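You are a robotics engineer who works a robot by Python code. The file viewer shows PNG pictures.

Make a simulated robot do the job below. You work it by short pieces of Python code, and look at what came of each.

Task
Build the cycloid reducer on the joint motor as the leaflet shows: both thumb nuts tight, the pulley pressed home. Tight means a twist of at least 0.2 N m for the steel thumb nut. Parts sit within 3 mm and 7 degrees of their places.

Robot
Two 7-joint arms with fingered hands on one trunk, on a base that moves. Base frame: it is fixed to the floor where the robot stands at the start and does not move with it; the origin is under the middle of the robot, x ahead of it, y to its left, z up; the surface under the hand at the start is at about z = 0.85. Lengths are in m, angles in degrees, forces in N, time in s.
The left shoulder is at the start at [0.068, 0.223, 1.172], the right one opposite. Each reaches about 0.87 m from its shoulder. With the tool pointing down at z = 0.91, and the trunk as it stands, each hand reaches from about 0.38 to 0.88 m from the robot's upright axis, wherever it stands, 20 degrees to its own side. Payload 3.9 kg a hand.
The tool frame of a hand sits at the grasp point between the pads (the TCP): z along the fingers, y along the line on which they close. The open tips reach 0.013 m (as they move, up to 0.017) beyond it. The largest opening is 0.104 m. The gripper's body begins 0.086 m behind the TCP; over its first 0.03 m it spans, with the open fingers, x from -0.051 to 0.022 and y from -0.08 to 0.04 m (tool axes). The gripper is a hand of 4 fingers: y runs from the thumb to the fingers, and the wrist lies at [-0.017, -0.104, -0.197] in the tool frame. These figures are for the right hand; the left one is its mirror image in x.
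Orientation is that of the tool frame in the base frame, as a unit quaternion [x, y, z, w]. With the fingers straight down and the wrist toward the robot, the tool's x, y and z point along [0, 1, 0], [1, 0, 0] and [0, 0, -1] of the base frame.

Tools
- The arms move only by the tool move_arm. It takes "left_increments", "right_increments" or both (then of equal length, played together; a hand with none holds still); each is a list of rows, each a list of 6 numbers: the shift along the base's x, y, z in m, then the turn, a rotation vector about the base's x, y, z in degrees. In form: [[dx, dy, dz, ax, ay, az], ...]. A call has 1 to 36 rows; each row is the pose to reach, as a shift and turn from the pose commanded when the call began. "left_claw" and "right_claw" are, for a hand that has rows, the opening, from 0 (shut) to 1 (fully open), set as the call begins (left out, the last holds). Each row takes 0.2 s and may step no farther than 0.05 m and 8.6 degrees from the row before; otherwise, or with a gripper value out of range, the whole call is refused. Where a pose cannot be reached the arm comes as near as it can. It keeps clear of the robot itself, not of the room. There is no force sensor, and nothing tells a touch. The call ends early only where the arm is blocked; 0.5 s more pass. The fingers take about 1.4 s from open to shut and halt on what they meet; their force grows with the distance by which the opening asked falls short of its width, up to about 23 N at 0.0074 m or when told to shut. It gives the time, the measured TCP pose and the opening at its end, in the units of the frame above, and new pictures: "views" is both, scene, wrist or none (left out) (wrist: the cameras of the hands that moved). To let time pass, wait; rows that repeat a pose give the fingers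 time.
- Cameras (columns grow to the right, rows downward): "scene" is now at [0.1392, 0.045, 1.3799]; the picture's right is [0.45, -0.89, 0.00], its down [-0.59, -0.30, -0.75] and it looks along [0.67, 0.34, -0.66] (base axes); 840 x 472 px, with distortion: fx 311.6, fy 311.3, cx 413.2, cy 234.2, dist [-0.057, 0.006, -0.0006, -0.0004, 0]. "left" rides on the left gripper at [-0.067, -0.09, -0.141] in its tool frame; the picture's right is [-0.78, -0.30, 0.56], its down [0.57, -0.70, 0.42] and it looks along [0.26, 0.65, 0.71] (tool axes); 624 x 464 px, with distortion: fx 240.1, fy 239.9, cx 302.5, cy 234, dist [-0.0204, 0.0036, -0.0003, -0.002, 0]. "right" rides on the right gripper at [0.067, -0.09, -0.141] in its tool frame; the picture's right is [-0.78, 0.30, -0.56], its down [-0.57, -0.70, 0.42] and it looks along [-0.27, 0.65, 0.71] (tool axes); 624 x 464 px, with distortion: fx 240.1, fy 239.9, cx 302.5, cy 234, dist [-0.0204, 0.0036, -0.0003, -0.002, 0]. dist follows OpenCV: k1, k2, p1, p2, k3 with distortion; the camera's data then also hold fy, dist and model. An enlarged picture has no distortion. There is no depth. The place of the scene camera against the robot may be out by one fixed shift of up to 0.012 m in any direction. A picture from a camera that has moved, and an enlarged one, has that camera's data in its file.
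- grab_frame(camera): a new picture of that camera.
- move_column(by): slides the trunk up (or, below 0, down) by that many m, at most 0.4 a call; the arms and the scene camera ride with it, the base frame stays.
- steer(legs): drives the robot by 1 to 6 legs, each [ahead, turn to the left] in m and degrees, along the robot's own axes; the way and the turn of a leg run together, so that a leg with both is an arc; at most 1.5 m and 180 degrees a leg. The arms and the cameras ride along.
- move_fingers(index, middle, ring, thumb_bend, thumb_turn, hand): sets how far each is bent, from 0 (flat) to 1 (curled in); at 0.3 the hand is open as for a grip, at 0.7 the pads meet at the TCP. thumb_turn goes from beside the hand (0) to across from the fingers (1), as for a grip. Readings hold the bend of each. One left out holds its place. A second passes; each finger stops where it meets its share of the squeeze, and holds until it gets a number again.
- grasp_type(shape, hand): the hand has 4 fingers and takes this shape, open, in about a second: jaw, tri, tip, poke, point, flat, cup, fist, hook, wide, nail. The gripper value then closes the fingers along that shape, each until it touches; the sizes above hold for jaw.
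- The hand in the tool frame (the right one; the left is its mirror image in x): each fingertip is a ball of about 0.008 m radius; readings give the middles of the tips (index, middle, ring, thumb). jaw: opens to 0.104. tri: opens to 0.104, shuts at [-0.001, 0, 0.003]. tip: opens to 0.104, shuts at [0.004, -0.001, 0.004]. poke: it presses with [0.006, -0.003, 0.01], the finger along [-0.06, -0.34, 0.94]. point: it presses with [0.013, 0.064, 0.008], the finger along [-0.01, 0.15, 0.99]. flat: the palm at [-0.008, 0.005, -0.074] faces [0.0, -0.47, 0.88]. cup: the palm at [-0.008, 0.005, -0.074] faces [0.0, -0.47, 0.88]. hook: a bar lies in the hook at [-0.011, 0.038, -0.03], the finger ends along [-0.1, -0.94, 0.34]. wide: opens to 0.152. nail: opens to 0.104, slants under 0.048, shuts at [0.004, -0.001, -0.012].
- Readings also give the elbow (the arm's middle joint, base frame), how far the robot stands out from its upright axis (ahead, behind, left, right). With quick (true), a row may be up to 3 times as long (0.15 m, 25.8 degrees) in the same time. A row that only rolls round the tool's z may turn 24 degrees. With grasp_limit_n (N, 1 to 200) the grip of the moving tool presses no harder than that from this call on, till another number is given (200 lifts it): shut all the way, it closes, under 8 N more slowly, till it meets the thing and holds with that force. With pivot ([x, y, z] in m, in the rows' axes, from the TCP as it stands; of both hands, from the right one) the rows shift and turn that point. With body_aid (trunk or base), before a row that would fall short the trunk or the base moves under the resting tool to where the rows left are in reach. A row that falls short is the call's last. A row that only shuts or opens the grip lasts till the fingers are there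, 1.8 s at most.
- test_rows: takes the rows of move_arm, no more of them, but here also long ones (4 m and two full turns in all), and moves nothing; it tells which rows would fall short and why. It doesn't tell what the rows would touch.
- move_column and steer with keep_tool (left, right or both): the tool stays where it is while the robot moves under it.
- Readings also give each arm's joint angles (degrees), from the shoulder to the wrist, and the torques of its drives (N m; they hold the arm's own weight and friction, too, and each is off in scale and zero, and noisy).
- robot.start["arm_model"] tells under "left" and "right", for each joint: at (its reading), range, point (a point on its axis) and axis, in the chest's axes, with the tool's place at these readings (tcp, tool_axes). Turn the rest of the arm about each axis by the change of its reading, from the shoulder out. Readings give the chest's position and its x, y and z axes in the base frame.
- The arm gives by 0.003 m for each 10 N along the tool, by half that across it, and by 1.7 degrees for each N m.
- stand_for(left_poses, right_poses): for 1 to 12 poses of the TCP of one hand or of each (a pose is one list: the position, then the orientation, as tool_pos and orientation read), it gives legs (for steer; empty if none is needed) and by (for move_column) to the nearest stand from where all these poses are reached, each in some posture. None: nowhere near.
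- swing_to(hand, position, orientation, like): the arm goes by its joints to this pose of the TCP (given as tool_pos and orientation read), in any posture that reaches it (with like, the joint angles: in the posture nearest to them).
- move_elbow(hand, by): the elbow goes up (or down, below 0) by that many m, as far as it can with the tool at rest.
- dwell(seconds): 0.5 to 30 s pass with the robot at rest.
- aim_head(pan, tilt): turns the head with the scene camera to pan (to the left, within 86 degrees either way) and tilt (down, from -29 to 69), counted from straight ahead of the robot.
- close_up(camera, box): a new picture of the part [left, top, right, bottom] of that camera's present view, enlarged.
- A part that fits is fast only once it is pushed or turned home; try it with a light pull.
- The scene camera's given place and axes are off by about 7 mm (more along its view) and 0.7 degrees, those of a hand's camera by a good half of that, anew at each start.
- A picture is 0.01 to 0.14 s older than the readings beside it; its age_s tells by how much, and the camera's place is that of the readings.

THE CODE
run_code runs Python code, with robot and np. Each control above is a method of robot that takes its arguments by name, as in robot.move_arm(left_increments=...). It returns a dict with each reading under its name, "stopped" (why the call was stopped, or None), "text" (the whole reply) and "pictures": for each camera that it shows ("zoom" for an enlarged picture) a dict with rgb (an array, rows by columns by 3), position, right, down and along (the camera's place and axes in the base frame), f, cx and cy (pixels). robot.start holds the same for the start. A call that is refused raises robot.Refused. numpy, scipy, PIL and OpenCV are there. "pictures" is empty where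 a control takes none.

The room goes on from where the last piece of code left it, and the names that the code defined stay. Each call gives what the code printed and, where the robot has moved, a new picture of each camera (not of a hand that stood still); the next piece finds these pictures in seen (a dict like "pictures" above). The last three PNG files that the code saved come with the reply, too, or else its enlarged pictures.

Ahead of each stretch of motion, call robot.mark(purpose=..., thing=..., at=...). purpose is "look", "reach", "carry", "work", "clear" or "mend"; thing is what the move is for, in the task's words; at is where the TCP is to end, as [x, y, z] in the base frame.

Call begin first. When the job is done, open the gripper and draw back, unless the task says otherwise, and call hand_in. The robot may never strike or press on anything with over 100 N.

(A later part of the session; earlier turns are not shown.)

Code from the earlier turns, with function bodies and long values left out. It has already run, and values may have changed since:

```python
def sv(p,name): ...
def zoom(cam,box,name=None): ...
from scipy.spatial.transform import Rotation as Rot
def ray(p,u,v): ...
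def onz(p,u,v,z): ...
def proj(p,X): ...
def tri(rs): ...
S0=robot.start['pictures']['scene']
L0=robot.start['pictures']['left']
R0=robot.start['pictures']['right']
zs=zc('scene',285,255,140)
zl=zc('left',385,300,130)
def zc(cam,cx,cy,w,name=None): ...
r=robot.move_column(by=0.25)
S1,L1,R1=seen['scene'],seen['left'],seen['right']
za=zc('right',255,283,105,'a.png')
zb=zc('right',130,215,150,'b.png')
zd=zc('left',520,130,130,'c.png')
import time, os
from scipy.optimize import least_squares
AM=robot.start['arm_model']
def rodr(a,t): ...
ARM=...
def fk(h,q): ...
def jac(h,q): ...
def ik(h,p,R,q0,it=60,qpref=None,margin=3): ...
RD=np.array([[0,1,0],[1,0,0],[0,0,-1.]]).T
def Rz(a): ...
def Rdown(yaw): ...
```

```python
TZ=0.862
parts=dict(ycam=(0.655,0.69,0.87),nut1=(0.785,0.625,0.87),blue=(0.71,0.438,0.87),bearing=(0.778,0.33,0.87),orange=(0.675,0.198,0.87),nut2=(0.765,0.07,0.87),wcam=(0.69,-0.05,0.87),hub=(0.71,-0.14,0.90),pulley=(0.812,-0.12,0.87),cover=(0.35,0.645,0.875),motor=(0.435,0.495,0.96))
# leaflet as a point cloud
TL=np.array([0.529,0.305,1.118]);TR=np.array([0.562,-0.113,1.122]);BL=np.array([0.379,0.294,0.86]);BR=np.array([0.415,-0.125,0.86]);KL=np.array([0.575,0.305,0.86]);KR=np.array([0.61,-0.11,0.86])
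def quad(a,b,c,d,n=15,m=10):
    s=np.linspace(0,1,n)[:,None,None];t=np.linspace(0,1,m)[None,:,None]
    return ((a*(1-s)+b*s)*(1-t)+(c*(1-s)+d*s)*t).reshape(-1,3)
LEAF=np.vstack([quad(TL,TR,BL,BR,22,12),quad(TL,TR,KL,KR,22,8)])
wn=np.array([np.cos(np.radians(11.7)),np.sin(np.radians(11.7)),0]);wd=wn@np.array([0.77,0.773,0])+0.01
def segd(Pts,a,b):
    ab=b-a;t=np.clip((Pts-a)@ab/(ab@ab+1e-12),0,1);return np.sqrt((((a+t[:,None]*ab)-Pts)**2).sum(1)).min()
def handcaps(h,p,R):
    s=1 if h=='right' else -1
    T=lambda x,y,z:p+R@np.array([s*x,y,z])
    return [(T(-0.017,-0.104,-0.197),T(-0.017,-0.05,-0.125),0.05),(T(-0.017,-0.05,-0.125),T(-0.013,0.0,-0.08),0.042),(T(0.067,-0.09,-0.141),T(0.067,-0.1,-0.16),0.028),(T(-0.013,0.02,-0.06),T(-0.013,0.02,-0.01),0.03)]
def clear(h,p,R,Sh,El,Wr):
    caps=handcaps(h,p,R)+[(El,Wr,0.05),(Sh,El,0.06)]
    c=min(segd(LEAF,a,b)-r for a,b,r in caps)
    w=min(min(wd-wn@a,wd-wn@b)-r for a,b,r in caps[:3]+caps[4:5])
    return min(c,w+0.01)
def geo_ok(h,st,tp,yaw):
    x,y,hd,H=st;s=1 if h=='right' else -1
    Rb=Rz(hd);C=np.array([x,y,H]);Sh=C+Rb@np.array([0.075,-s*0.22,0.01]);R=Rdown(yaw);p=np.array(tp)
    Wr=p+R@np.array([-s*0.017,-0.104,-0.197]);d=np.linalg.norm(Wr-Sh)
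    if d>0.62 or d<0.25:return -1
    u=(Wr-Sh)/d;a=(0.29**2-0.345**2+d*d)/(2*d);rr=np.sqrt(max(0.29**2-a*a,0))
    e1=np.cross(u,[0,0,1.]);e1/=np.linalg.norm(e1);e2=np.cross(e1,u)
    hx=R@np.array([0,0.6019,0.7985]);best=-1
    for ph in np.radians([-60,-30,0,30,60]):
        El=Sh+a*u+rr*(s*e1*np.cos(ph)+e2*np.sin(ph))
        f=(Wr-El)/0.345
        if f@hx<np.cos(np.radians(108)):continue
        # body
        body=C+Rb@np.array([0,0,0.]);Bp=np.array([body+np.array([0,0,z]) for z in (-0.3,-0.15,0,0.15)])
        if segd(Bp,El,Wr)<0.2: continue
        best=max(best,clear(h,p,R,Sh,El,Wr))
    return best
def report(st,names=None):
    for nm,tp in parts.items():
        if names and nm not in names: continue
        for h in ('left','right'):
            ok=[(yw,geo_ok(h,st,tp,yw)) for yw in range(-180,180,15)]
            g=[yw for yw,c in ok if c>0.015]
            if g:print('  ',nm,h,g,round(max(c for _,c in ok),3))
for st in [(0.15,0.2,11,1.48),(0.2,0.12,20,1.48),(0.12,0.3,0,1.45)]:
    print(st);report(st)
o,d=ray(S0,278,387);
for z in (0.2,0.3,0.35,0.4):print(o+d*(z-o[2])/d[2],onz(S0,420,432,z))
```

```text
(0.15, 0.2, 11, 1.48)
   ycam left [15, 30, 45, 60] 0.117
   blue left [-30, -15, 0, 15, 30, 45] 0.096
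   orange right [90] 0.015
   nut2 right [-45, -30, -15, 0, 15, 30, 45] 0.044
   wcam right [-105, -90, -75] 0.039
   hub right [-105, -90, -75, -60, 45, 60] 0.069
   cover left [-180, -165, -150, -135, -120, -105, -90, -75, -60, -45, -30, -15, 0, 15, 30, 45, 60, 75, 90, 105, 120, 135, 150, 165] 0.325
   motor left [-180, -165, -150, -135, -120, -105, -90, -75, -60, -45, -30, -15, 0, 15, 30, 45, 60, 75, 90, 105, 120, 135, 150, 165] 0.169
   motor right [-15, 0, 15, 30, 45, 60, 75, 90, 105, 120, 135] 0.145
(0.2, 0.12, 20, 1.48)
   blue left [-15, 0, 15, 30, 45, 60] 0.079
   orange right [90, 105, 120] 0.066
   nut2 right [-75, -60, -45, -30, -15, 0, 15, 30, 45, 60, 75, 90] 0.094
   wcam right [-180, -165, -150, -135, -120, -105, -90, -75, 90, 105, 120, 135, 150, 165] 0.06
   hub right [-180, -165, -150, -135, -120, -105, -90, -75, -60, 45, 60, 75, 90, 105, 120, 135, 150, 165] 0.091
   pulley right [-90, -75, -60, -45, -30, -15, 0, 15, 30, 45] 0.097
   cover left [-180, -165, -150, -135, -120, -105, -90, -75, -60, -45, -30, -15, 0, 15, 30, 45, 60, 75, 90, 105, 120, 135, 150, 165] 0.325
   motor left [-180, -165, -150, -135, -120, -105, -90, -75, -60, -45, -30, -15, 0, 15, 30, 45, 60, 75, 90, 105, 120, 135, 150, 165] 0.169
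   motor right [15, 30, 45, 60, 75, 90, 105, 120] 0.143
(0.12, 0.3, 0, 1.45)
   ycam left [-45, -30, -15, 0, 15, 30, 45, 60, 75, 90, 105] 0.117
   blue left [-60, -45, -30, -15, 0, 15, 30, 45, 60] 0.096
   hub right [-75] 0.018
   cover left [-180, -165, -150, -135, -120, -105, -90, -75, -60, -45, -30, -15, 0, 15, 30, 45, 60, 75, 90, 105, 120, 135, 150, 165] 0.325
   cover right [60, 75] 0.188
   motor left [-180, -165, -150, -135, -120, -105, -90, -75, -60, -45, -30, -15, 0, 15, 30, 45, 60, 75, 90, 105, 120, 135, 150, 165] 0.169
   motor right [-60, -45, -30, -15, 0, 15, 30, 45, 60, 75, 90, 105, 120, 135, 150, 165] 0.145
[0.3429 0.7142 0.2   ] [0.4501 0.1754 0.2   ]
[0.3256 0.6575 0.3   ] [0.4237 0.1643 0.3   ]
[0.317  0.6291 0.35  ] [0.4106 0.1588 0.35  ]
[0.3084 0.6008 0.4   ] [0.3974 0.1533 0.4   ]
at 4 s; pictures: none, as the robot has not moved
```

```python
wt=np.array([-wn[1],wn[0],0])
def stand(n,t,th,H):
    p=n*wn+t*wt;return (p[0],p[1],th+11.7,H)
t0=time.time()
for th in (45,65,90):
  for t in (0.0,0.08,0.16,0.24):
    out=[]
    for nm,tp in parts.items():
        cs=[sum(geo_ok('right',stand(0.15,t,th,H),tp,yw)>0.02 for yw in range(-180,180,20)) for H in (1.28,1.38,1.48)]
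        out.append(nm+':'+'/'.join(map(str,cs)))
    print(th,t,' '.join(out))
print(time.time()-t0)
```

```text
45 0.0 ycam:0/0/0 nut1:0/0/0 blue:9/6/0 bearing:9/8/3 orange:10/10/5 nut2:15/15/11 wcam:10/10/10 hub:13/13/13 pulley:13/11/9 cover:3/0/0 motor:14/11/8
45 0.08 ycam:0/0/0 nut1:0/0/0 blue:10/9/5 bearing:9/9/5 orange:10/10/8 nut2:15/15/11 wcam:10/10/9 hub:13/13/8 pulley:11/9/6 cover:7/5/0 motor:18/18/12
45 0.16 ycam:4/0/0 nut1:0/0/0 blue:11/11/6 bearing:9/9/7 orange:10/10/10 nut2:15/14/9 wcam:10/10/4 hub:12/8/5 pulley:9/8/3 cover:13/9/5 motor:18/18/18
45 0.24 ycam:8/5/0 nut1:0/0/0 blue:11/11/9 bearing:9/9/7 orange:10/10/8 nut2:15/11/8 wcam:9/6/3 hub:6/4/2 pulley:6/5/0 cover:18/15/9 motor:17/18/18
65 0.0 ycam:0/0/0 nut1:0/0/0 blue:11/9/5 bearing:9/9/7 orange:10/10/10 nut2:15/15/12 wcam:10/10/10 hub:13/13/10 pulley:13/10/8 cover:8/5/0 motor:18/18/13
65 0.08 ycam:6/2/0 nut1:0/0/0 blue:11/11/8 bearing:9/9/8 orange:10/10/10 nut2:15/15/11 wcam:10/10/5 hub:12/13/5 pulley:10/8/5 cover:13/9/5 motor:18/18/18
65 0.16 ycam:9/6/0 nut1:0/0/0 blue:11/11/9 bearing:9/9/8 orange:10/10/10 nut2:15/12/9 wcam:10/8/4 hub:8/5/3 pulley:8/6/0 cover:18/15/9 motor:15/18/18
65 0.24 ycam:11/9/5 nut1:0/0/0 blue:11/11/11 bearing:9/9/8 orange:10/10/7 nut2:10/10/7 wcam:5/3/2 hub:4/3/1 pulley:4/2/0 cover:18/18/16 motor:12/18/18
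90 0.0 ycam:6/2/0 nut1:0/0/0 blue:11/11/8 bearing:9/9/8 orange:10/10/10 nut2:15/14/9 wcam:10/10/4 hub:12/8/5 pulley:9/8/3 cover:13/11/7 motor:18/18/18
90 0.08 ycam:9/6/0 nut1:0/0/0 blue:11/11/9 bearing:9/9/8 orange:10/10/10 nut2:15/11/8 wcam:9/5/3 hub:5/4/2 pulley:5/5/0 cover:18/18/11 motor:15/18/18
90 0.16 ycam:12/9/5 nut1:0/0/0 blue:11/11/10 bearing:9/9/7 orange:10/10/5 nut2:8/9/5 wcam:4/3/1 hub:3/2/0 pulley:3/0/0 cover:18/18/18 motor:11/18/18
90 0.24 ycam:13/12/8 nut1:0/0/0 blue:11/11/10 bearing:9/8/6 orange:10/10/3 nut2:5/4/0 wcam:2/1/0 hub:1/0/0 pulley:0/0/0 cover:18/18/18 motor:8/16/18
11.772605895996094
at 4 s; pictures: none, as the robot has not moved
```

```python
a=zc('scene',700,425,140,'a.png')
b=zc('scene',335,240,110,'b.png')
c=zc('right',45,125,100,'c.png')
zsn,zrn=b,c
zln=zc('left',325,268,100)
sv(zln,'d.png')
```

```text
at 4 s; pictures: b.png, c.png, d.png
```

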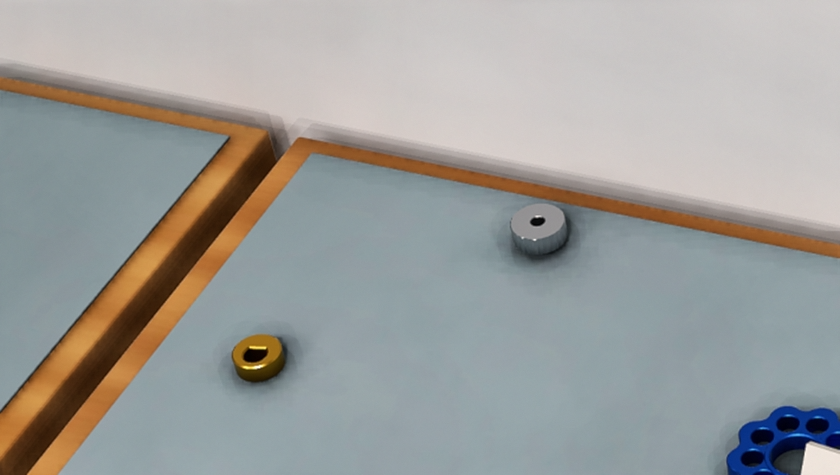

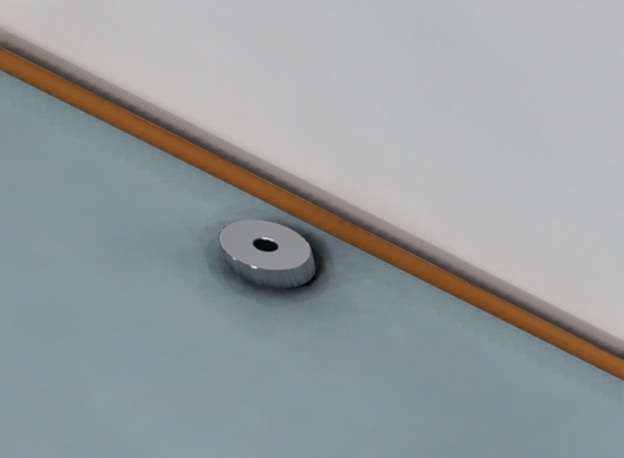

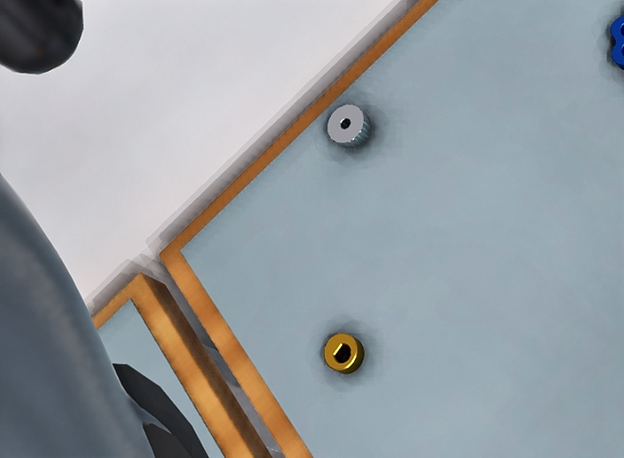

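View /workdir/runs/start0/a.png

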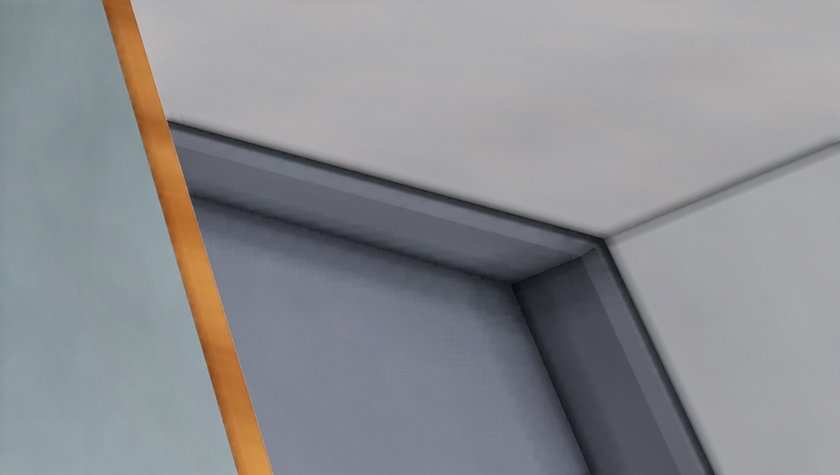

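```python
def nt(p): return np.array([p@wn,p@wt,p[2]])
for uv in [(190,194),(513,285),(590,474)]: print('floor',nt(onz(a,*uv,0.0)))
print('nut',tri([ray(zsn,538,221),ray(zrn,265,244),ray(zln,346,123)]))
print('corner',tri([ray(zsn,297,138),ray(zln,160,256)]))
for z in (0.86,0.87):
  print('nutL',nt(onz(zln,346,123,z+0.009)),nt(onz(zln,160,256,z)),nt(onz(zln,425,0,z)))
  print('nutS',nt(onz(zsn,538,221,z+0.009)),nt(onz(zsn,297,138,z)),nt(onz(zsn,839,237,z)))
  print('nutR',nt(onz(zrn,265,244,z+0.009)),nt(onz(zrn,0,48,z)),nt(onz(zrn,623,360,z)))
  print('ycam',nt(onz(zln,343,351,z+0.008)),nt(onz(zsn,257,352,z+0.008)))
```

```text
floor [ 0.9247 -1.0339 -0.    ]
floor [ 0.9185 -1.2915  0.    ]
floor [ 0.7773 -1.2848 -0.    ]
nut (array([0.7727, 0.6156, 0.8843]), [0.007997042894748004, 0.004711900343011005, 0.007334139344465065])
corner (array([0.7646, 0.7581, 0.8909]), [0.007671468956346064, 0.0076714689563460265])
nutL [0.8842 0.4501 0.869 ] [0.9177 0.5995 0.86  ] [0.9166 0.3631 0.86  ]
nutS [0.9079 0.4601 0.869 ] [0.9441 0.6104 0.86  ] [0.9441 0.319  0.86  ]
nutR [0.8914 0.4501 0.869 ] [0.9277 0.557  0.86  ] [0.9245 0.3442 0.86  ]
ycam [0.7716 0.5362 0.868 ] [0.7924 0.5482 0.868 ]
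nutL [0.8769 0.4489 0.879 ] [0.91   0.5963 0.87  ] [0.9089 0.3631 0.87  ]
nutS [0.8979 0.4543 0.879 ] [0.9337 0.6027 0.87  ] [0.9337 0.315  0.87  ]
nutR [0.8843 0.4439 0.879 ] [0.9202 0.5493 0.87  ] [0.9171 0.3397 0.87  ]
ycam [0.7658 0.5339 0.878 ] [0.7839 0.5412 0.878 ]
at 4 s; pictures: none, as the robot has not moved
```

```python
wd=0.945
parts['nut1']=(0.776,0.618,0.87)
def chestT(st): return np.array([st[0],st[1],st[3]]),Rz(st[2])
def nullsweep(h,q,p,R,n=14,step=10):
    out=[q]
    for sg in (1,-1):
        qq=q.copy();prev=None
        for k in range(n):
            _,_,_,J=jac(h,qq);v=np.linalg.svd(J)[2][-1]
            if prev is None: v=v*sg*np.sign(v[2]+1e-9)
            elif v@prev<0: v=-v
            prev=v
            q2,ok=ik(h,p,R,qq+step*v,it=6)
            if not ok or np.abs(q2-qq).max()<1.0:break
            qq=q2;out.append(qq)
    return out
SEEDS={'right':[np.array(s,float) for s in ([60,40,-40,80,-90,60,-80],[30,30,0,70,0,-40,0],[30,40,-30,70,60,-60,40],[30,30,0,70,-60,60,-140],[40,50,-50,70,100,60,100],[40,50,-50,70,-100,-60,100])]}
SEEDS['left']=[s*np.array([1,1,-1,1,-1,1,-1]) for s in SEEDS['right']]
def evalq(h,st,q,p,R):
    C,Rb=chestT(st);_,_,P,_=fk(h,q);P=P@Rb.T+C
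    return clear(h,p,R,P[1],P[3],P[5]),P
def exact(h,st,tp,yaw,seeds=None):
    C,Rb=chestT(st);R=Rdown(yaw);p=np.array(tp);pl=Rb.T@(p-C);Rl=Rb.T@R
    best=(-1,None)
    for s in (seeds or SEEDS[h][:3]):
        q,ok=ik(h,pl,Rl,s,it=40)
        if not ok: continue
        for qq in nullsweep(h,q,pl,Rl,6,20):
            c,P=evalq(h,st,qq,p,R)
            if c>best[0]:best=(c,qq)
        break
    return best
t0=time.time()
for th,t in ((65,0.12),(65,0.16),(55,0.17),(75,0.09)):
  print(th,t)
  for nm in ('ycam','nut1','wcam','hub','pulley'):
    for H in (1.30,1.40):
        st=stand(0.15,t,th,H)
        print('  ',nm,H,[yw for yw in range(-180,180,20) if geo_ok('right',st,parts[nm],yw)>0.015])
# flats
def ang(v): return np.degrees(np.arctan2(v[1],v[0]))
A=onz(zln,333,354,0.872);B=onz(zln,343,343,0.872);Cc=onz(zln,342,352,0.872);print('ycam flat dir',ang((A+B)/2-Cc),ang(B-A))
A=onz(zsn,248,348,0.872);B=onz(zsn,266,348,0.872);print(ang(B-A)+90)
A=onz(za,308,313,0.872);B=onz(za,324,314,0.872);print('wcam',ang(B-A)+90)
zs2=zc('left',408,313,60,'a.png');zs3=zc('scene',310,308,60,'b.png');zw=zc('right',255,299,50,'c.png')
```

```text
65 0.12
   ycam 1.3 [0, 20, 40, 60, 80, 100]
   ycam 1.4 [20, 40, 60, 80]
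   nut1 1.3 [-20, 0, 20, 40, 60, 80]
   nut1 1.4 [20, 40]
   wcam 1.3 [-180, -160, -140, -120, -100, -80, 100, 120, 140, 160]
   wcam 1.4 [-180, -160, -140, -120, -100, -80, 100, 120, 140, 160]
   hub 1.3 [-180, -160, -140, -120, -100, -80, 60, 80, 100, 120, 140, 160]
   hub 1.4 [-160, -140, -120, -100, -80, -60, 60]
   pulley 1.3 [-140, -120, -100, -80, -60, -40, -20, 0, 20, 40]
   pulley 1.4 [-100, -80, -60, -40, -20, 0, 20]
65 0.16
   ycam 1.3 [-20, 0, 20, 40, 60, 80, 100, 120]
   ycam 1.4 [0, 20, 40, 60, 80, 100]
   nut1 1.3 [-20, 0, 20, 40, 60, 80]
   nut1 1.4 [0, 20, 40, 60]
   wcam 1.3 [-180, -160, -140, -120, -100, -80, 100, 120, 140, 160]
   wcam 1.4 [-180, -160, -140, -120, -100, -80]
   hub 1.3 [-180, -160, -140, -120, -100, -80, 60, 80]
   hub 1.4 [-140, -120, -100, -80, -60]
   pulley 1.3 [-120, -100, -80, -60, -40, -20, 0, 20]
   pulley 1.4 [-80, -60, -40, -20, 0]
55 0.17
   ycam 1.3 [-20, 0, 20, 40, 60, 80, 100]
   ycam 1.4 [20, 40, 60, 80]
   nut1 1.3 [-20, 0, 20, 40, 60, 80]
   nut1 1.4 [20, 40]
   wcam 1.3 [-180, -160, -140, -120, -100, -80, 100, 120, 140, 160]
   wcam 1.4 [-180, -160, -140, -120, -100, -80, 100, 120, 160]
   hub 1.3 [-180, -160, -140, -120, -100, -80, 60, 80, 100, 160]
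   hub 1.4 [-160, -140, -120, -100, -80, -60, 60]
   pulley 1.3 [-120, -100, -80, -60, -40, -20, 0, 20, 40]
   pulley 1.4 [-100, -80, -60, -40, -20, 0, 20]
75 0.09
   ycam 1.3 [-20, 0, 20, 40, 60, 80, 100, 120]
   ycam 1.4 [20, 40, 60, 80]
   nut1 1.3 [-20, 0, 20, 40, 60, 80]
   nut1 1.4 [20, 40, 60]
   wcam 1.3 [-180, -160, -140, -120, -100, -80, 100, 120, 140, 160]
   wcam 1.4 [-180, -160, -140, -120, -100, -80, 100, 120, 140, 160]
   hub 1.3 [-180, -160, -140, -120, -100, -80, 60, 80, 100, 160]
   hub 1.4 [-160, -140, -120, -100, -80, -60, 60]
   pulley 1.3 [-120, -100, -80, -60, -40, -20, 0, 20, 40]
   pulley 1.4 [-100, -80, -60, -40, -20, 0, 20]
ycam flat dir 23.32794333406369 -73.32877328775477
26.72198411724421
wcam 26.610108196373204
at 4 s; pictures: a.png, b.png, c.png
```

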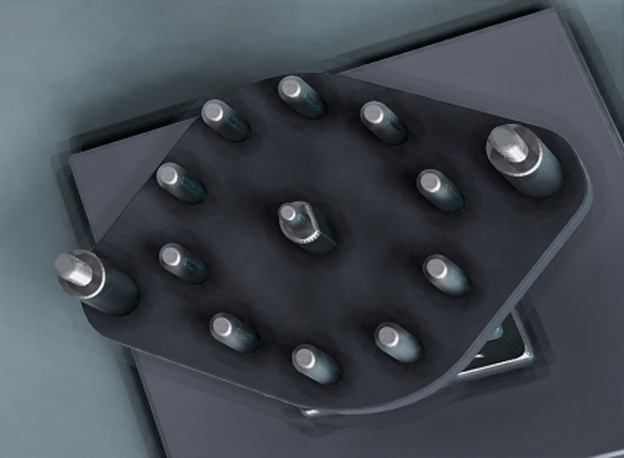

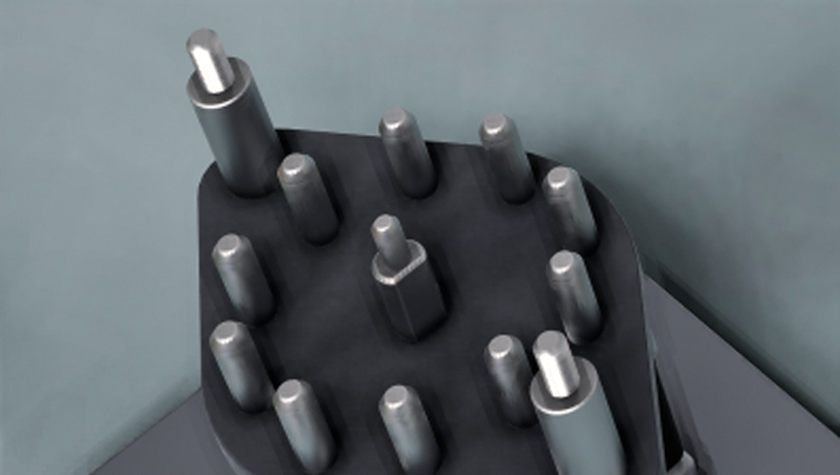

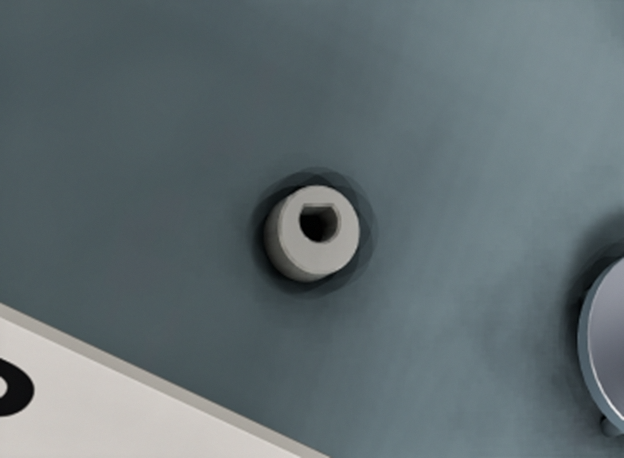

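```python
A=onz(zs2,308,201,0.96);B=onz(zs2,320,232,0.96);print('shaft flat normal',ang(B-A)+90)
A=onz(zs3,395,284,0.96);B=onz(zs3,427,260,0.96);print('shaft flat normal',ang(B-A)-90)
A=onz(zw,301,205,0.872);B=onz(zw,337,205,0.872);print('wcam',ang(B-A)+90)
pinsL=[(213,112),(292,88),(373,113),(429,182),(436,268),(388,336),(305,358),(222,326),(171,256),(168,175)]
pinsS=[(397,118),(495,124),(560,176),(563,260),(502,345),(399,395),(291,389),(227,330),(230,244),(295,163)]
for sh in (0,):
    PP=np.array([tri([ray(zs2,*pinsL[i]),ray(zs3,*pinsS[(i+sh)%10])])[0] for i in range(10)])
    c=PP.mean(0);print(c,np.linalg.norm(PP-c,axis=1),[round(ang(p-c),1) for p in PP])
print('pilot',tri([ray(zs2,288,211),ray(zs3,385,223)]))
print('studs',tri([ray(zs2,65,263),ray(zs3,200,37)]),tri([ray(zs2,502,136),ray(zs3,550,340)]))
print('post tops',tri([ray(zs2,82,273),ray(zs3,218,82)]),tri([ray(zs2,514,151),ray(zs3,563,385)]))
print('D top',tri([ray(zs2,301,222),ray(zs3,399,261)]))
```

```text
shaft flat normal 257.99972611587253
shaft flat normal -104.33131575313013
wcam 29.978583361332234
[0.4295 0.4893 0.9763] [0.0307 0.0388 0.0407 0.0348 0.0272 0.0318 0.0419 0.0429 0.0339 0.0265] [np.float64(6.3), np.float64(-45.5), np.float64(-70.2), np.float64(-90.0), np.float64(-116.3), np.float64(-171.0), np.float64(133.3), np.float64(108.0), np.float64(89.1), np.float64(61.7)]
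pilot (array([0.4304, 0.4891, 0.9853]), [0.0023738900754543594, 0.002373890075454564])
studs (array([0.4399, 0.5378, 1.0004]), [0.0026466010099577436, 0.002646601009957648]) (array([0.4202, 0.4399, 0.9946]), [0.002169015277372305, 0.002169015277372159])
post tops (array([0.44  , 0.5379, 0.9868]), [0.002629258302514625, 0.002629258302514851]) (array([0.4197, 0.44  , 0.9813]), [0.002231715971234496, 0.002231715971234309])
D top (array([0.4301, 0.4891, 0.9737]), [0.0025263369331646707, 0.002526336933164465])
at 4 s; pictures: none, as the robot has not moved
```

```python
def allsol(h,st,tp,yaw,R=None):
    C,Rb=chestT(st);R=Rdown(yaw) if R is None else R;p=np.array(tp);pl=Rb.T@(p-C);Rl=Rb.T@R
    res=[]
    for s in SEEDS[h]:
        q,ok=ik(h,pl,Rl,s,it=40)
        if not ok: continue
        if any(np.abs(q-x[1]).max()<25 for x in res): continue
        for qq in nullsweep(h,q,pl,Rl,8,18):
            c,P=evalq(h,st,qq,p,R);res.append((c,qq,P))
    return res
def marg(h,q): return np.minimum(q-ARM[h]['rng'][:,0],ARM[h]['rng'][:,1]-q).min()
st=stand(0.15,0.14,65,1.38);print(st)
t0=time.time()
for nm,yaws in (('motor',range(-120,211,30)),('ycam',(40,70,100)),('nut1',(10,40)),('wcam',(-90,-120,-150,180,140,110)),('hub',(-70,-100)),('pulley',(-40,0)),('orange',(-90,-130,180,140,100))):
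    for yw in yaws:
        res=[x for x in allsol('right',st,parts[nm],yw) if x[2][3][2]<1.5]
        s=''
        for sg in (1,-1):
            rr=[x for x in res if x[1][5]*sg>0]
            if rr:
                b=max(rr,key=lambda x:min(x[0],0.06)+marg('right',x[1])*0.001);s+=' | c=%.3f q=%s'%(b[0],np.round(b[1]).astype(int))
        print(nm,yw,s)
print(time.time()-t0)
```

```text
(np.float64(0.11849320024335312), np.float64(0.16750928779052407), 76.7, 1.38)
motor -120  | c=0.158 q=[  69   63 -106   86  -58   74   37] | c=0.158 q=[  74   64 -103  106  120  -70 -123]
motor -90  | c=0.148 q=[  77   56 -113   87  -68   79   22]
motor -60  | c=0.143 q=[  83   51 -117   92  -80   81    8]
motor -30  | c=0.144 q=[  86   50 -120  101  -96   80   -4] | c=0.144 q=[  -8  -20  -12  100  -57 -108  104]
motor 0  | c=0.144 q=[  78   56 -110  113 -122   87  -21] | c=0.144 q=[-17  -9 -22 111 -51 -96  84]
motor 30  | c=0.131 q=[  83   60 -118  123 -139   77  -35] | c=0.103 q=[-23   7 -27 121 -37 -83  67]
motor 60  | c=0.106 q=[ 100   54 -141  129 -157   59  -35] | c=0.100 q=[-31  -3 -19 127 -23 -65  23]
motor 90  | c=0.056 q=[  46   89  -84  129 -159   37 -104] | c=0.065 q=[-28 -11  -6 131   4 -71 -24]
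motor 120  | c=0.050 q=[ 22  91 -75 129  15 -16  47]
motor 150  | c=0.063 q=[ 15  82 -54 105 -65  35 104] | c=0.060 q=[  4  79 -38 126  85 -40 -42]
motor 180  | c=0.095 q=[  69   81 -103  115  128  -38  -88]
motor 210  | c=0.150 q=[  74   72 -105  108  128  -56 -108]
ycam 40  | c=0.126 q=[  62   53 -102   54 -124   33  -95] | c=0.072 q=[ 38  53 -73  69  24 -45  96]
ycam 70  | c=0.077 q=[ 35  57 -70  68  34 -24  61]
ycam 100  | c=0.108 q=[  49   55 -100   46    0   20   91] | c=0.086 q=[ 38  54 -60  60  93 -26 -26]
nut1 10  | c=0.028 q=[  51   57  -86   42 -121   44  -91] | c=0.028 q=[ 38  57 -75  60  36 -52 109]
nut1 40  | c=0.022 q=[  44   63  -79   47 -113   23 -126] | c=0.022 q=[ 39  65 -84  64  31 -27  96]
wcam -90  | c=0.043 q=[-18 100 -79  86 -84  30 -25] | c=-0.020 q=[-60  32  18 100  27 -82 144]
wcam -120  | c=0.036 q=[ -9  98 -93  78 -42  37 -39] | c=0.013 q=[-57  42  18  93  51 -89 165]
wcam -150  | c=0.034 q=[-11  94 -96  69 -14  51 -39] | c=0.034 q=[   8   94 -102   77  154  -49  160]
wcam 180  | c=0.039 q=[-27  87 -81  58   0  65 -27] | c=0.039 q=[ -52   52   20   69   94  -89 -163]
wcam 140  | c=0.052 q=[ -19   83 -104   57   40   75  -16] | c=0.052 q=[ -52   70  -10   53  152  -73 -156]
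wcam 110  | c=0.060 q=[-25  83 -99  64  58  75  -4] | c=0.059 q=[ -61   62    2   56  158  -66 -138]
hub -70  | c=0.045 q=[  -9  100 -100   84 -115   13  -11] | c=-0.037 q=[-33  -2  67  93  -7 -71  76]
hub -100  | c=0.069 q=[-21 100 -94  79 -40  21 -62] | c=-0.007 q=[-58  26  33  90  28 -84 132]
pulley -40  | c=0.022 q=[ -63   45   28   64 -135   32 -105] | c=0.090 q=[ -20   91  -96   65  -50  -11 -100]
pulley 0  | c=0.073 q=[-21  86 -92  73 129  39  43] | c=0.070 q=[ -23   84  -99   52  -74  -38 -104]
orange -90  | c=0.049 q=[ 18  94 -81  90 -92  62  -9] | c=0.008 q=[ 63   0 138  89 -99 -51  94]
orange -130  | c=0.040 q=[ 23  93 -94  78 -56  61  -4] | c=0.040 q=[ -26   80  -21   97   91  -80 -156]
orange 180  | c=0.045 q=[ -34   79  -12   87  120  -69 -137]
orange 140  | c=0.058 q=[ -8  97 -81  85  19  48   9] | c=0.058 q=[ -48   78   -2   87  139  -52 -121]
orange 100  | c=0.031 q=[-23 101 -68 103  66  37  -2] | c=0.031 q=[ -20   99  -59   85 -140  -37 -149]
4.014594078063965
at 4 s; pictures: none, as the robot has not moved
```

```python
robot.mark(purpose='look',thing='room at the bench and the joint motor',at=[0.5012,0.0665,1.3832])
r=robot.aim_head(pan=-30,tilt=62)
S2=r['pictures']['scene'];print(S2['position'],S2['along'])
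t=robot.test_rows(right_increments=[[0,0.1,0,0,0,10]]);print(t)
```

```text
[ 0.1142 -0.0365  1.5963] [ 0.4064 -0.2338 -0.8833]
{'stopped': None, 'text': 'every row is in reach\nright fingertips at the last pose, as now bent (base frame): [[0.557, 0.188, 1.381], [0.562, 0.166, 1.38], [0.566, 0.142, 1.384], [0.442, 0.156, 1.383]]', 'every row is in reach': '', 'right fingertips at the last pose, as now bent (base frame)': [[0.557, 0.188, 1.381], [0.562, 0.166, 1.38], [0.566, 0.142, 1.384], [0.442, 0.156, 1.383]], 'pictures': {}}
at 5 s; pictures: scene
```

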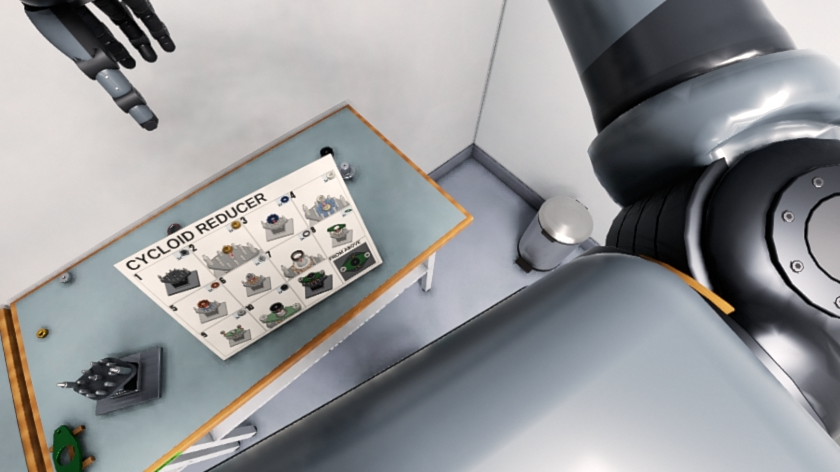

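```python
z1=zc('scene',320,350,300,'a.png')
z2=zc('left',585,385,150,'b.png')
z3=zc('right',90,440,180,'c.png')
```

```text
at 5 s; pictures: a.png, b.png, c.png
```

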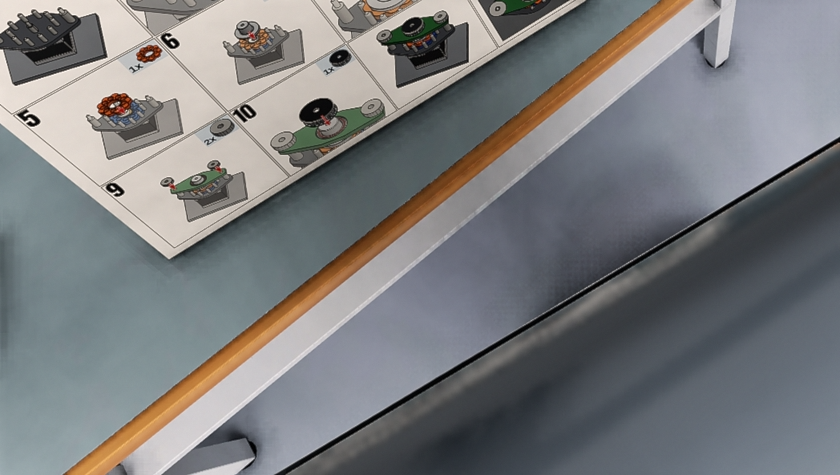

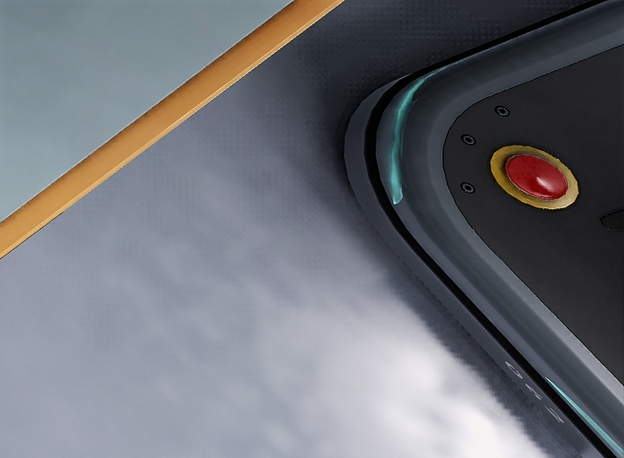

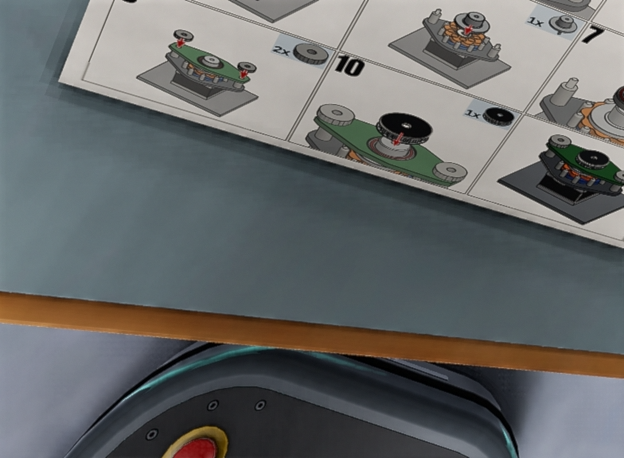

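```python
print('button',tri([ray(z2,537,177),ray(z3,195,452)]))
print('feet',nt(onz(z1,716,65,0)),nt(onz(z1,252,455,0)))
for z in (0.2,0.25,0.3,0.35): print(z,nt(onz(z1,720,12,z)),nt(onz(z1,165,470,z)),nt(onz(S0,420,432,z)),nt(onz(S0,278,387,z)))
for z in (0.05,0.15):
  for uv in [(395,80),(355,110),(345,160),(375,235),(450,330),(550,440)]:
    p=onz(z2,*uv,z);print(z,p,np.hypot(*p[:2]))
```

```text
button (array([0.1551, 0.1194, 0.3062]), [0.0072109048569182, 0.007210904856918244])
feet [ 0.439  -0.4472  0.    ] [0.4587 0.567  0.    ]
0.2 [ 0.4654 -0.4715  0.2   ] [0.4801 0.5896 0.2   ] [0.4763 0.0804 0.2   ] [0.4806 0.6298 0.2   ]
0.25 [ 0.4525 -0.4567  0.25  ] [0.4666 0.5664 0.25  ] [0.4623 0.0777 0.25  ] [0.4664 0.6038 0.25  ]
0.3 [ 0.4395 -0.4419  0.3   ] [0.4532 0.5431 0.3   ] [0.4482 0.075  0.3   ] [0.4522 0.5778 0.3   ]
0.35 [ 0.4266 -0.4271  0.35  ] [0.4397 0.5199 0.35  ] [0.4342 0.0722 0.35  ] [0.438  0.5518 0.35  ]
0.05 [0.2319 0.0821 0.05  ] 0.246045635939683
0.05 [0.2218 0.1318 0.05  ] 0.2579833310314144
0.05 [0.1881 0.1737 0.05  ] 0.2560116432855203
0.05 [0.1272 0.2021 0.05  ] 0.23884362357583777
0.05 [0.0476 0.2101 0.05  ] 0.2153945747023165
0.05 [-0.0372  0.2098  0.05  ] 0.21310336191842053
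0.15 [0.234  0.1043 0.15  ] 0.2562281935483072
0.15 [0.2245 0.1508 0.15  ] 0.27046288744159647
0.15 [0.193 0.19  0.15 ] 0.27082424885371875
0.15 [0.136  0.2166 0.15  ] 0.2557996560148034
0.15 [0.0615 0.224  0.15  ] 0.23233727417784683
0.15 [-0.0178  0.2238  0.15  ] 0.22452025619582114
at 5 s; pictures: none, as the robot has not moved
```

```python
tg=np.array(stand(0.14,0.145,66,1.42));print(tg)
pe=np.array([tg[0],tg[1],0])+Rz(77.7)@np.array([0.5012,0.0665,1.3832])
robot.mark(purpose='reach',thing='stand by the joint motor and its parts',at=pe.tolist())
r=robot.steer(legs=[[0,37.7],[0.2057,40]])
print(r['text'])
```

```text
[ 0.1077  0.1704 77.7     1.42  ]
time: 9.6
left_tool_pos: [-0.2986, 0.6149, 1.4661]
left_orientation: [0.106, 0.994, 0.0, 0.001]
left_grip_width: 0.1038
left_shape: jaw
left_bend: [0.3, 0.3, 0.3, 0.3, 0.98]
left_fingertips: [[-0.0118, 0.0584, 0.0029], [0.0109, 0.0603, 0.0039], [0.0348, 0.0604, 0.0004], [0.0011, -0.0602, 0.0013]]
left_joint angles: [-6.2, 73.0, 63.4, 121.0, 90.1, -112.4, 16.0]
left_joint torques: [5.19, 19.46, 5.2, 0.27, -0.55, 0.65, 0.09]
left_elbow: [-0.3757, 0.3388, 1.361]
right_tool_pos: [0.1485, 0.6684, 1.3841]
right_orientation: [0.106, 0.994, 0.0, 0.001]
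right_grip_width: 0.1037
right_shape: jaw
right_bend: [0.3, 0.3, 0.3, 0.3, 0.98]
right_fingertips: [[0.0122, 0.0592, 0.0033], [-0.0109, 0.0605, 0.004], [-0.0348, 0.0602, -0.0006], [0.0005, -0.0597, 0.0019]]
right_joint angles: [100.5, 41.5, -63.0, 96.7, -108.0, 94.0, -105.6]
right_joint torques: [13.85, 6.07, 8.16, -2.62, -0.04, -0.21, 0.13]
right_elbow: [0.4638, 0.4538, 1.5332]
trunk travel left (down, up): [-0.874, 0.066]
robot x, y, heading: [0.1041, 0.1663, 78.0]
stands out: [0.577, 0.243, 0.569, 0.353]
chest position: [0.1067, 0.1648, 1.4207]
chest axes: [[0.2107, 0.9776, 0.0005], [-0.9776, 0.2107, 0.0007], [0.0006, -0.0007, 1.0]]
head pan, tilt: [-29.9, 62.0]
at 10 s; pictures: scene, right, left
```

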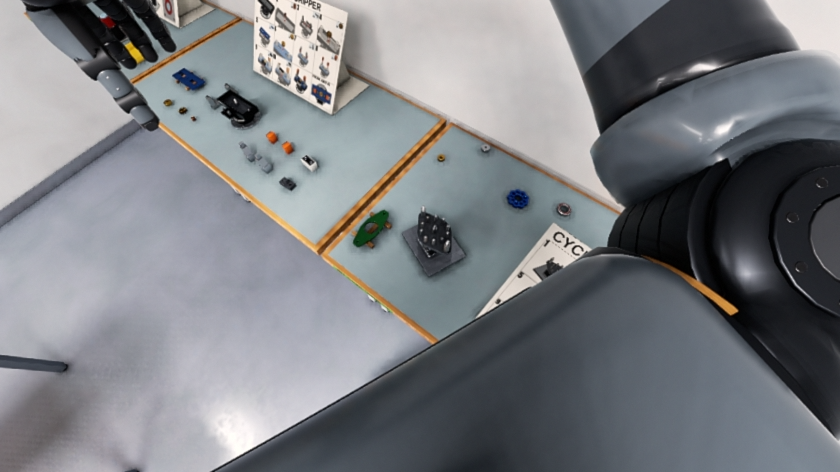

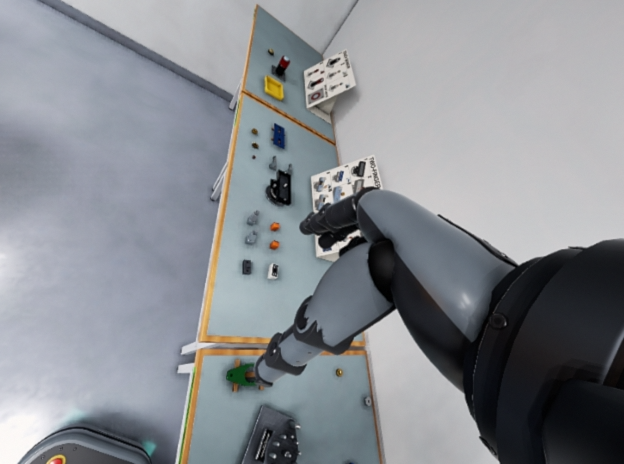

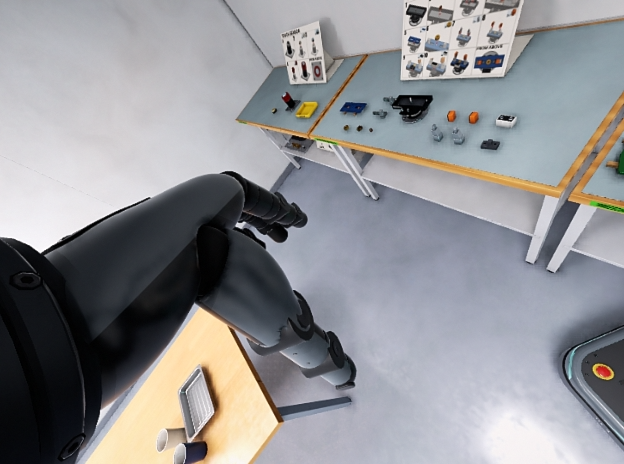

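```python
S3,R3,L3=seen['scene'],seen['right'],seen['left'];st3=r
m3=zc('scene',434,232,90,'a.png')
y3=zc('scene',462,156,90,'b.png')
mr3=zc('right',280,432,84,'c.png')
yr3=zc('right',352,385,84)
print(m3['f'],mr3['f'])
```

```text
2902.3 1705.4
at 10 s; pictures: a.png, b.png, c.png
```

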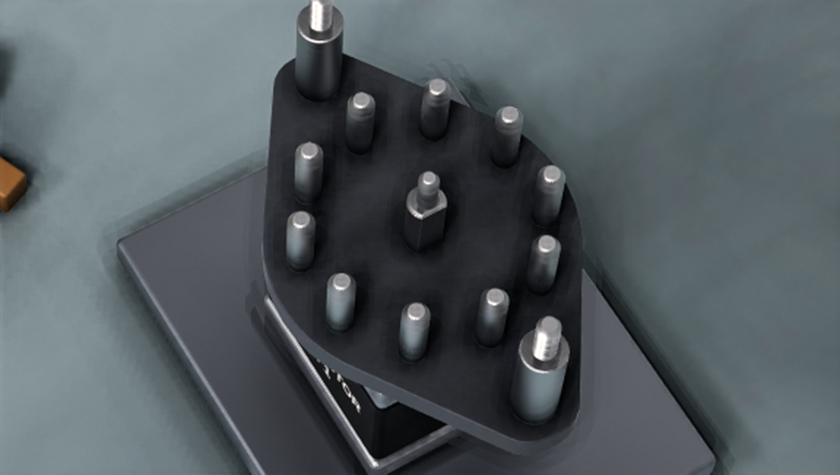

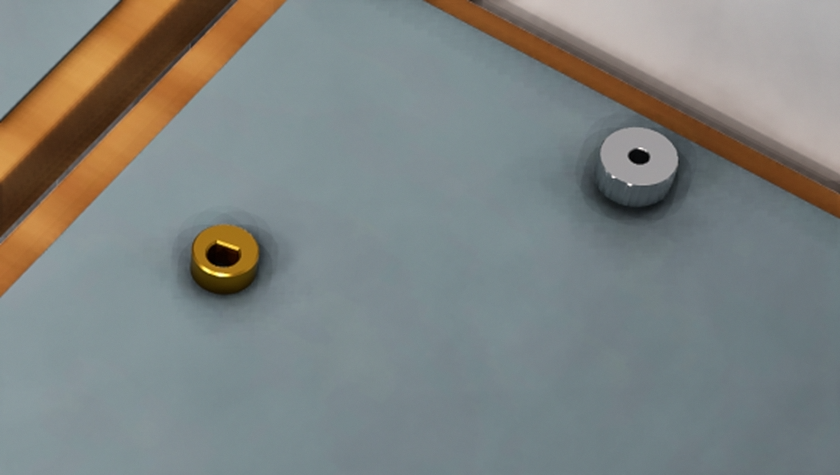

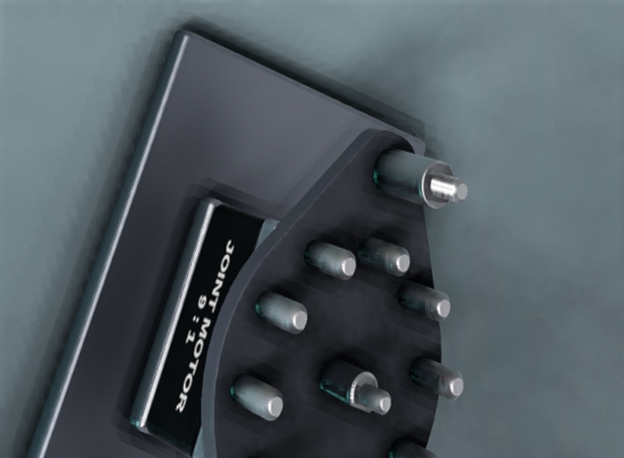

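```python
from scipy.ndimage import map_coordinates,gaussian_filter
def gray(p):
    if '_g' not in p: p['_g']=gaussian_filter(p['rgb'].astype(float).mean(2),0.8)
    return p['_g']
def circ(c,r,n=48,a0=0,a1=360,R=None):
    a=np.radians(np.linspace(a0,a1,n,endpoint=(a1-a0)<360));P=np.stack([r*np.cos(a),r*np.sin(a),0*a],1)
    return np.array(c)+(P if R is None else P@R.T)
def samp(g,uv): return map_coordinates(g,[uv[...,1],uv[...,0]],order=1,mode='nearest')
def refine_top(p,uv,z,r=0.0017,w=4):
    X=onz(p,*uv,z);g=gray(p);c0=proj(p,X);px=np.linalg.norm(X-p['position'])/p['f']
    dr=max(1.3*px,0.0002)
    a=proj(p,circ(X,r-dr,24))-c0;b=proj(p,circ(X,r+dr,24))-c0
    best=np.array(uv,float)
    for ww,n in ((w,17),(0.5,11)):
        d=np.linspace(-ww,ww,n);G=np.stack(np.meshgrid(d,d),-1).reshape(-1,1,2)+best
        s=np.sqrt(np.maximum(samp(g,G+a)-samp(g,G+b),0)+1).mean(1);best=G[s.argmax(),0]
    return best
OBS=[] # (cam,picture,{name:uv})
def addobs(cam,p,pins,**kw):
    d={}
    for k,uv in (pins.items() if isinstance(pins,dict) else enumerate(pins)): d['p%d'%k]=refine_top(p,uv,0.962)
    for k,uv in kw.items(): d[k]=refine_top(p,uv,0.972,r=0.0014,w=3) if k in('pilot','sL','sR') else np.array(uv,float)
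    OBS.append((cam,p,d))
addobs('scene',m3,[(309,150),(301,219),(341,281),(415,311),(495,296),(547,243),(552,173),(509,114),(437,87),(361,100)],pilot=(429,178),sR=(549,324),tL=(320,23),tR=(544,352))
addobs('left',zs2,[(171,256),(222,326),(305,358),(388,336),(436,268),(429,182),(373,113),(292,88),(213,112),(168,175)],pilot=(288,211),sL=(65,263),sR=(502,136),tL=(82,273),tR=(514,151))
addobs('scene',zs3,[(230,244),(227,330),(291,389),(399,395),(502,345),(563,260),(560,176),(495,124),(397,118),(295,163)],pilot=(385,223),sL=(200,37),sR=(550,340),tL=(218,82),tR=(563,385))
addobs('scene',zs,[(311,133),(304,171),(338,196),(397,198),(453,176),(491,140),(492,104),(459,82),(405,80),(349,99)],pilot=(393,116),sL=(298,28),sR=(474,155))
addobs('left',zl,[(170,192),(197,234),(245,251),(296,235),(328,190),(327,137),(295,97),(247,85),(201,103),(171,143)],pilot=(238,160),sL=(97,197),sR=(367,100))
addobs('right',mr3,{0:(347,266),1:(299,319),2:(274,405),9:(401,262),8:(442,309),7:(456,386)},pilot=(384,405),sL=(461,191))
def corr(p,x):
    # x: shift (camera axes) and rotvec (camera axes)
    A=np.array([p['right'],p['down'],p['along']],float).T;A=Rot.from_matrix(A).as_matrix()
    q=dict(p);q['position']=np.array(p['position'])+A@x[:3];A=A@Rot.from_rotvec(x[3:]).as_matrix()
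    q['right'],q['down'],q['along']=A.T;return q
def mpts(m,g):
    d={}
    for k in range(10):
        a=np.radians(18+36*k);d['p%d'%k]=[g[0]*np.cos(a),g[0]*np.sin(a),0]
    d['pilot']=[0,0,g[1]];d['sL']=[g[2],0,g[3]];d['sR']=[-g[2],0,g[3]];d['tL']=[g[2],0,g[4]];d['tR']=[-g[2],0,g[4]]
    R=Rz(m[3]);return {k:m[:3]+R@np.array(v) for k,v in d.items()}
CN=['scene','left','right']
FREE={'ycam':np.array([0.65,0.68,0.875]),'nut1':np.array([0.775,0.62,0.88])}
OBS+= [('scene',y3,{'ycam':np.array([225.,252]),'nut1':np.array([639.,156])}),('scene',zsn,{'ycam':np.array([258.,352]),'nut1':np.array([538.,221])}),('left',zln,{'ycam':np.array([342.,351]),'nut1':np.array([346.,123])}),('right',zrn,{'nut1':np.array([265.,244])})]
def bundle(verbose=True):
    global MOT,GEO,CAL
    fn=list(FREE);keys=[]
    for c,p,d in OBS:
        k=(c,)+tuple(np.round(p['position'],4))
        if k not in keys:keys.append(k)
    x0=np.r_[0.435,0.495,0.962,78.6,0.03,0.01,0.05,0.022,0.01,np.zeros(18),np.concatenate([FREE[k] for k in fn]),np.zeros(6*len(keys))]
    o=27+3*len(fn)
    def f(x,split=False):
        P=mpts(x[:4],x[4:9]);P.update({k:x[27+3*i:30+3*i] for i,k in enumerate(fn)});res=[]
        for c,p,d in OBS:
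            i=CN.index(c);j=keys.index((c,)+tuple(np.round(p['position'],4)))
            q=corr(p,x[9+6*i:15+6*i]+x[o+6*j:o+6*j+6])
            res.append((np.atleast_2d(proj(q,np.array([P[k] for k in d])))-np.array(list(d.values()))).ravel()/0.7)
        if split:return res
        res.append(x[9:27]/np.r_[[0.008]*3,[0.008]*3,[0.003]*3,[0.005]*3,[0.003]*3,[0.005]*3])
        res.append(x[o:]/np.tile([0.0007]*3+[0.0012]*3,len(keys)))
        return np.concatenate(res)
    s=least_squares(f,x0,x_scale=np.r_[[1e-3]*3,0.1,[1e-3]*(len(x0)-4)],loss='soft_l1',f_scale=2);x=s.x
    MOT=x[:4];GEO=x[4:9];CAL={c:x[9+6*i:15+6*i] for i,c in enumerate(CN)}
    for i,k in enumerate(fn):FREE[k]=x[27+3*i:30+3*i]
    sd=np.sqrt(np.diag(np.linalg.inv(s.jac.T@s.jac)))
    if verbose:
        print('MOT',MOT,sd[:4]);print('GEO',GEO*1000,sd[4:9]*1000)
        for i,c in enumerate(CN):print(c,CAL[c]*1000,sd[9+6*i:15+6*i]*1000)
        print(FREE);print([round(float(np.sqrt((r**2).mean())*0.7),2) for r in f(x,True)]);print(np.round(x[o:].reshape(-1,6)*1000,1))
bundle()
```

```text
MOT [ 0.4603  0.5122  0.9517 90.5751] [0.0058 0.005  0.0076 0.5647]
GEO [32.3277 10.3201 47.3175 33.8737 10.3291] [0.3444 0.3655 0.4676 0.8648 1.2918]
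scene [  8.6919 -34.6659  -4.0849 -44.2066   5.3083  20.9071] [6.8332 6.7278 4.2945 5.1191 6.5838 8.4694]
left [  20.0899   23.7433   -1.4075  -33.2521 -176.1969 -454.324 ] [ 7.3091  7.8517  2.7876 12.5329  7.4916 10.0481]
right [-8.7958 -3.8416  8.5293 -1.9684 97.5032 28.8525] [ 5.9186  3.6696  3.9983  4.7865 10.6456  6.0997]
{'ycam': array([0.8278, 0.8849, 0.5927]), 'nut1': array([1.366 , 1.0687, 0.1042])}
[19.28, 22.32, 25.83, 10.97, 12.92, 5.76, 8.12, 24.69, 43.68, 0.02]
[[ 58.9   2.5  -0.3  22.2 -91.6  -2. ]
 [  1.1  60.3  -1.7  -0.8   0.9   0.9]
 [ -1.2 -55.    0.3 -46.7   8.3   0.6]
 [ -0.5   0.1  -0.   -0.3   0.2   1.4]
 [ -0.6  -1.7   1.4   0.2  -1.7  -1.8]
 [ -0.3  -0.2   0.3   0.    0.5   0.7]
 [  0.    0.    0.   -0.2   0.1  -0.1]]
at 10 s; pictures: none, as the robot has not moved
```

```python
def mpts(m,g):
    d={}
    for k in range(10):
        a=np.radians(36*k);d['p%d'%k]=[g[0]*np.cos(a),g[0]*np.sin(a),0]
    d['pilot']=[0,0,g[1]];d['sL']=[g[2],0,g[3]];d['sR']=[-g[2],0,g[3]];d['tL']=[g[2],0,g[4]];d['tR']=[-g[2],0,g[4]]
    R=Rz(m[3]);return {k:m[:3]+R@np.array(v) for k,v in d.items()}
for i in (0,2,3,5):
    c,p,d=OBS[i];OBS[i]=(c,p,{(('p%d'%((int(k[1])+1)%10)) if k[1].isdigit() else k):v for k,v in d.items()})
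FREE={'ycam':np.array([0.65,0.68,0.875]),'nut1':np.array([0.775,0.62,0.88])}
bundle()
```

```text
MOT [ 0.4413  0.4994  0.9503 77.9682] [0.0026 0.0024 0.0031 0.1908]
GEO [31.7434 10.3968 52.6889 22.956   8.1003] [0.128  0.1937 0.2149 0.2258 0.2084]
scene [ 2.016   1.9074 13.1495 -3.0041 -3.606  -8.0311] [2.2287 2.4483 2.5326 2.1904 2.6656 2.9965]
left [  2.2246   0.5271   2.908    5.6255 -15.3897   2.6652] [2.3486 1.9908 2.4632 3.0469 3.3753 2.8639]
right [  3.3911  -6.7944 -11.2644  -0.7075   5.514   -5.0894] [2.8302 3.0664 2.6234 3.5343 3.8395 2.7805]
{'ycam': array([0.6613, 0.6946, 0.8611]), 'nut1': array([0.7875, 0.63  , 0.8676])}
[1.68, 1.49, 2.34, 1.65, 0.59, 1.13, 0.46, 0.37, 0.39, 0.06]
[[ 0.  -0.1  0.6 -1.5  0.2  0.5]
 [ 0.4  0.8 -0.4 -0.5  0.   0.3]
 [-0.4  0.5 -0.8  0.2 -0.8 -1.7]
 [ 0.3 -0.4  0.2  1.1  0.5  0.8]
 [-0.2 -0.7  0.6  0.8 -0.5 -0.2]
 [ 0.1 -0.1 -0.3 -0.4  0.2 -0.7]
 [ 0.1 -0.2 -0.   0.4  0.1  0.4]]
at 10 s; pictures: none, as the robot has not moved
```

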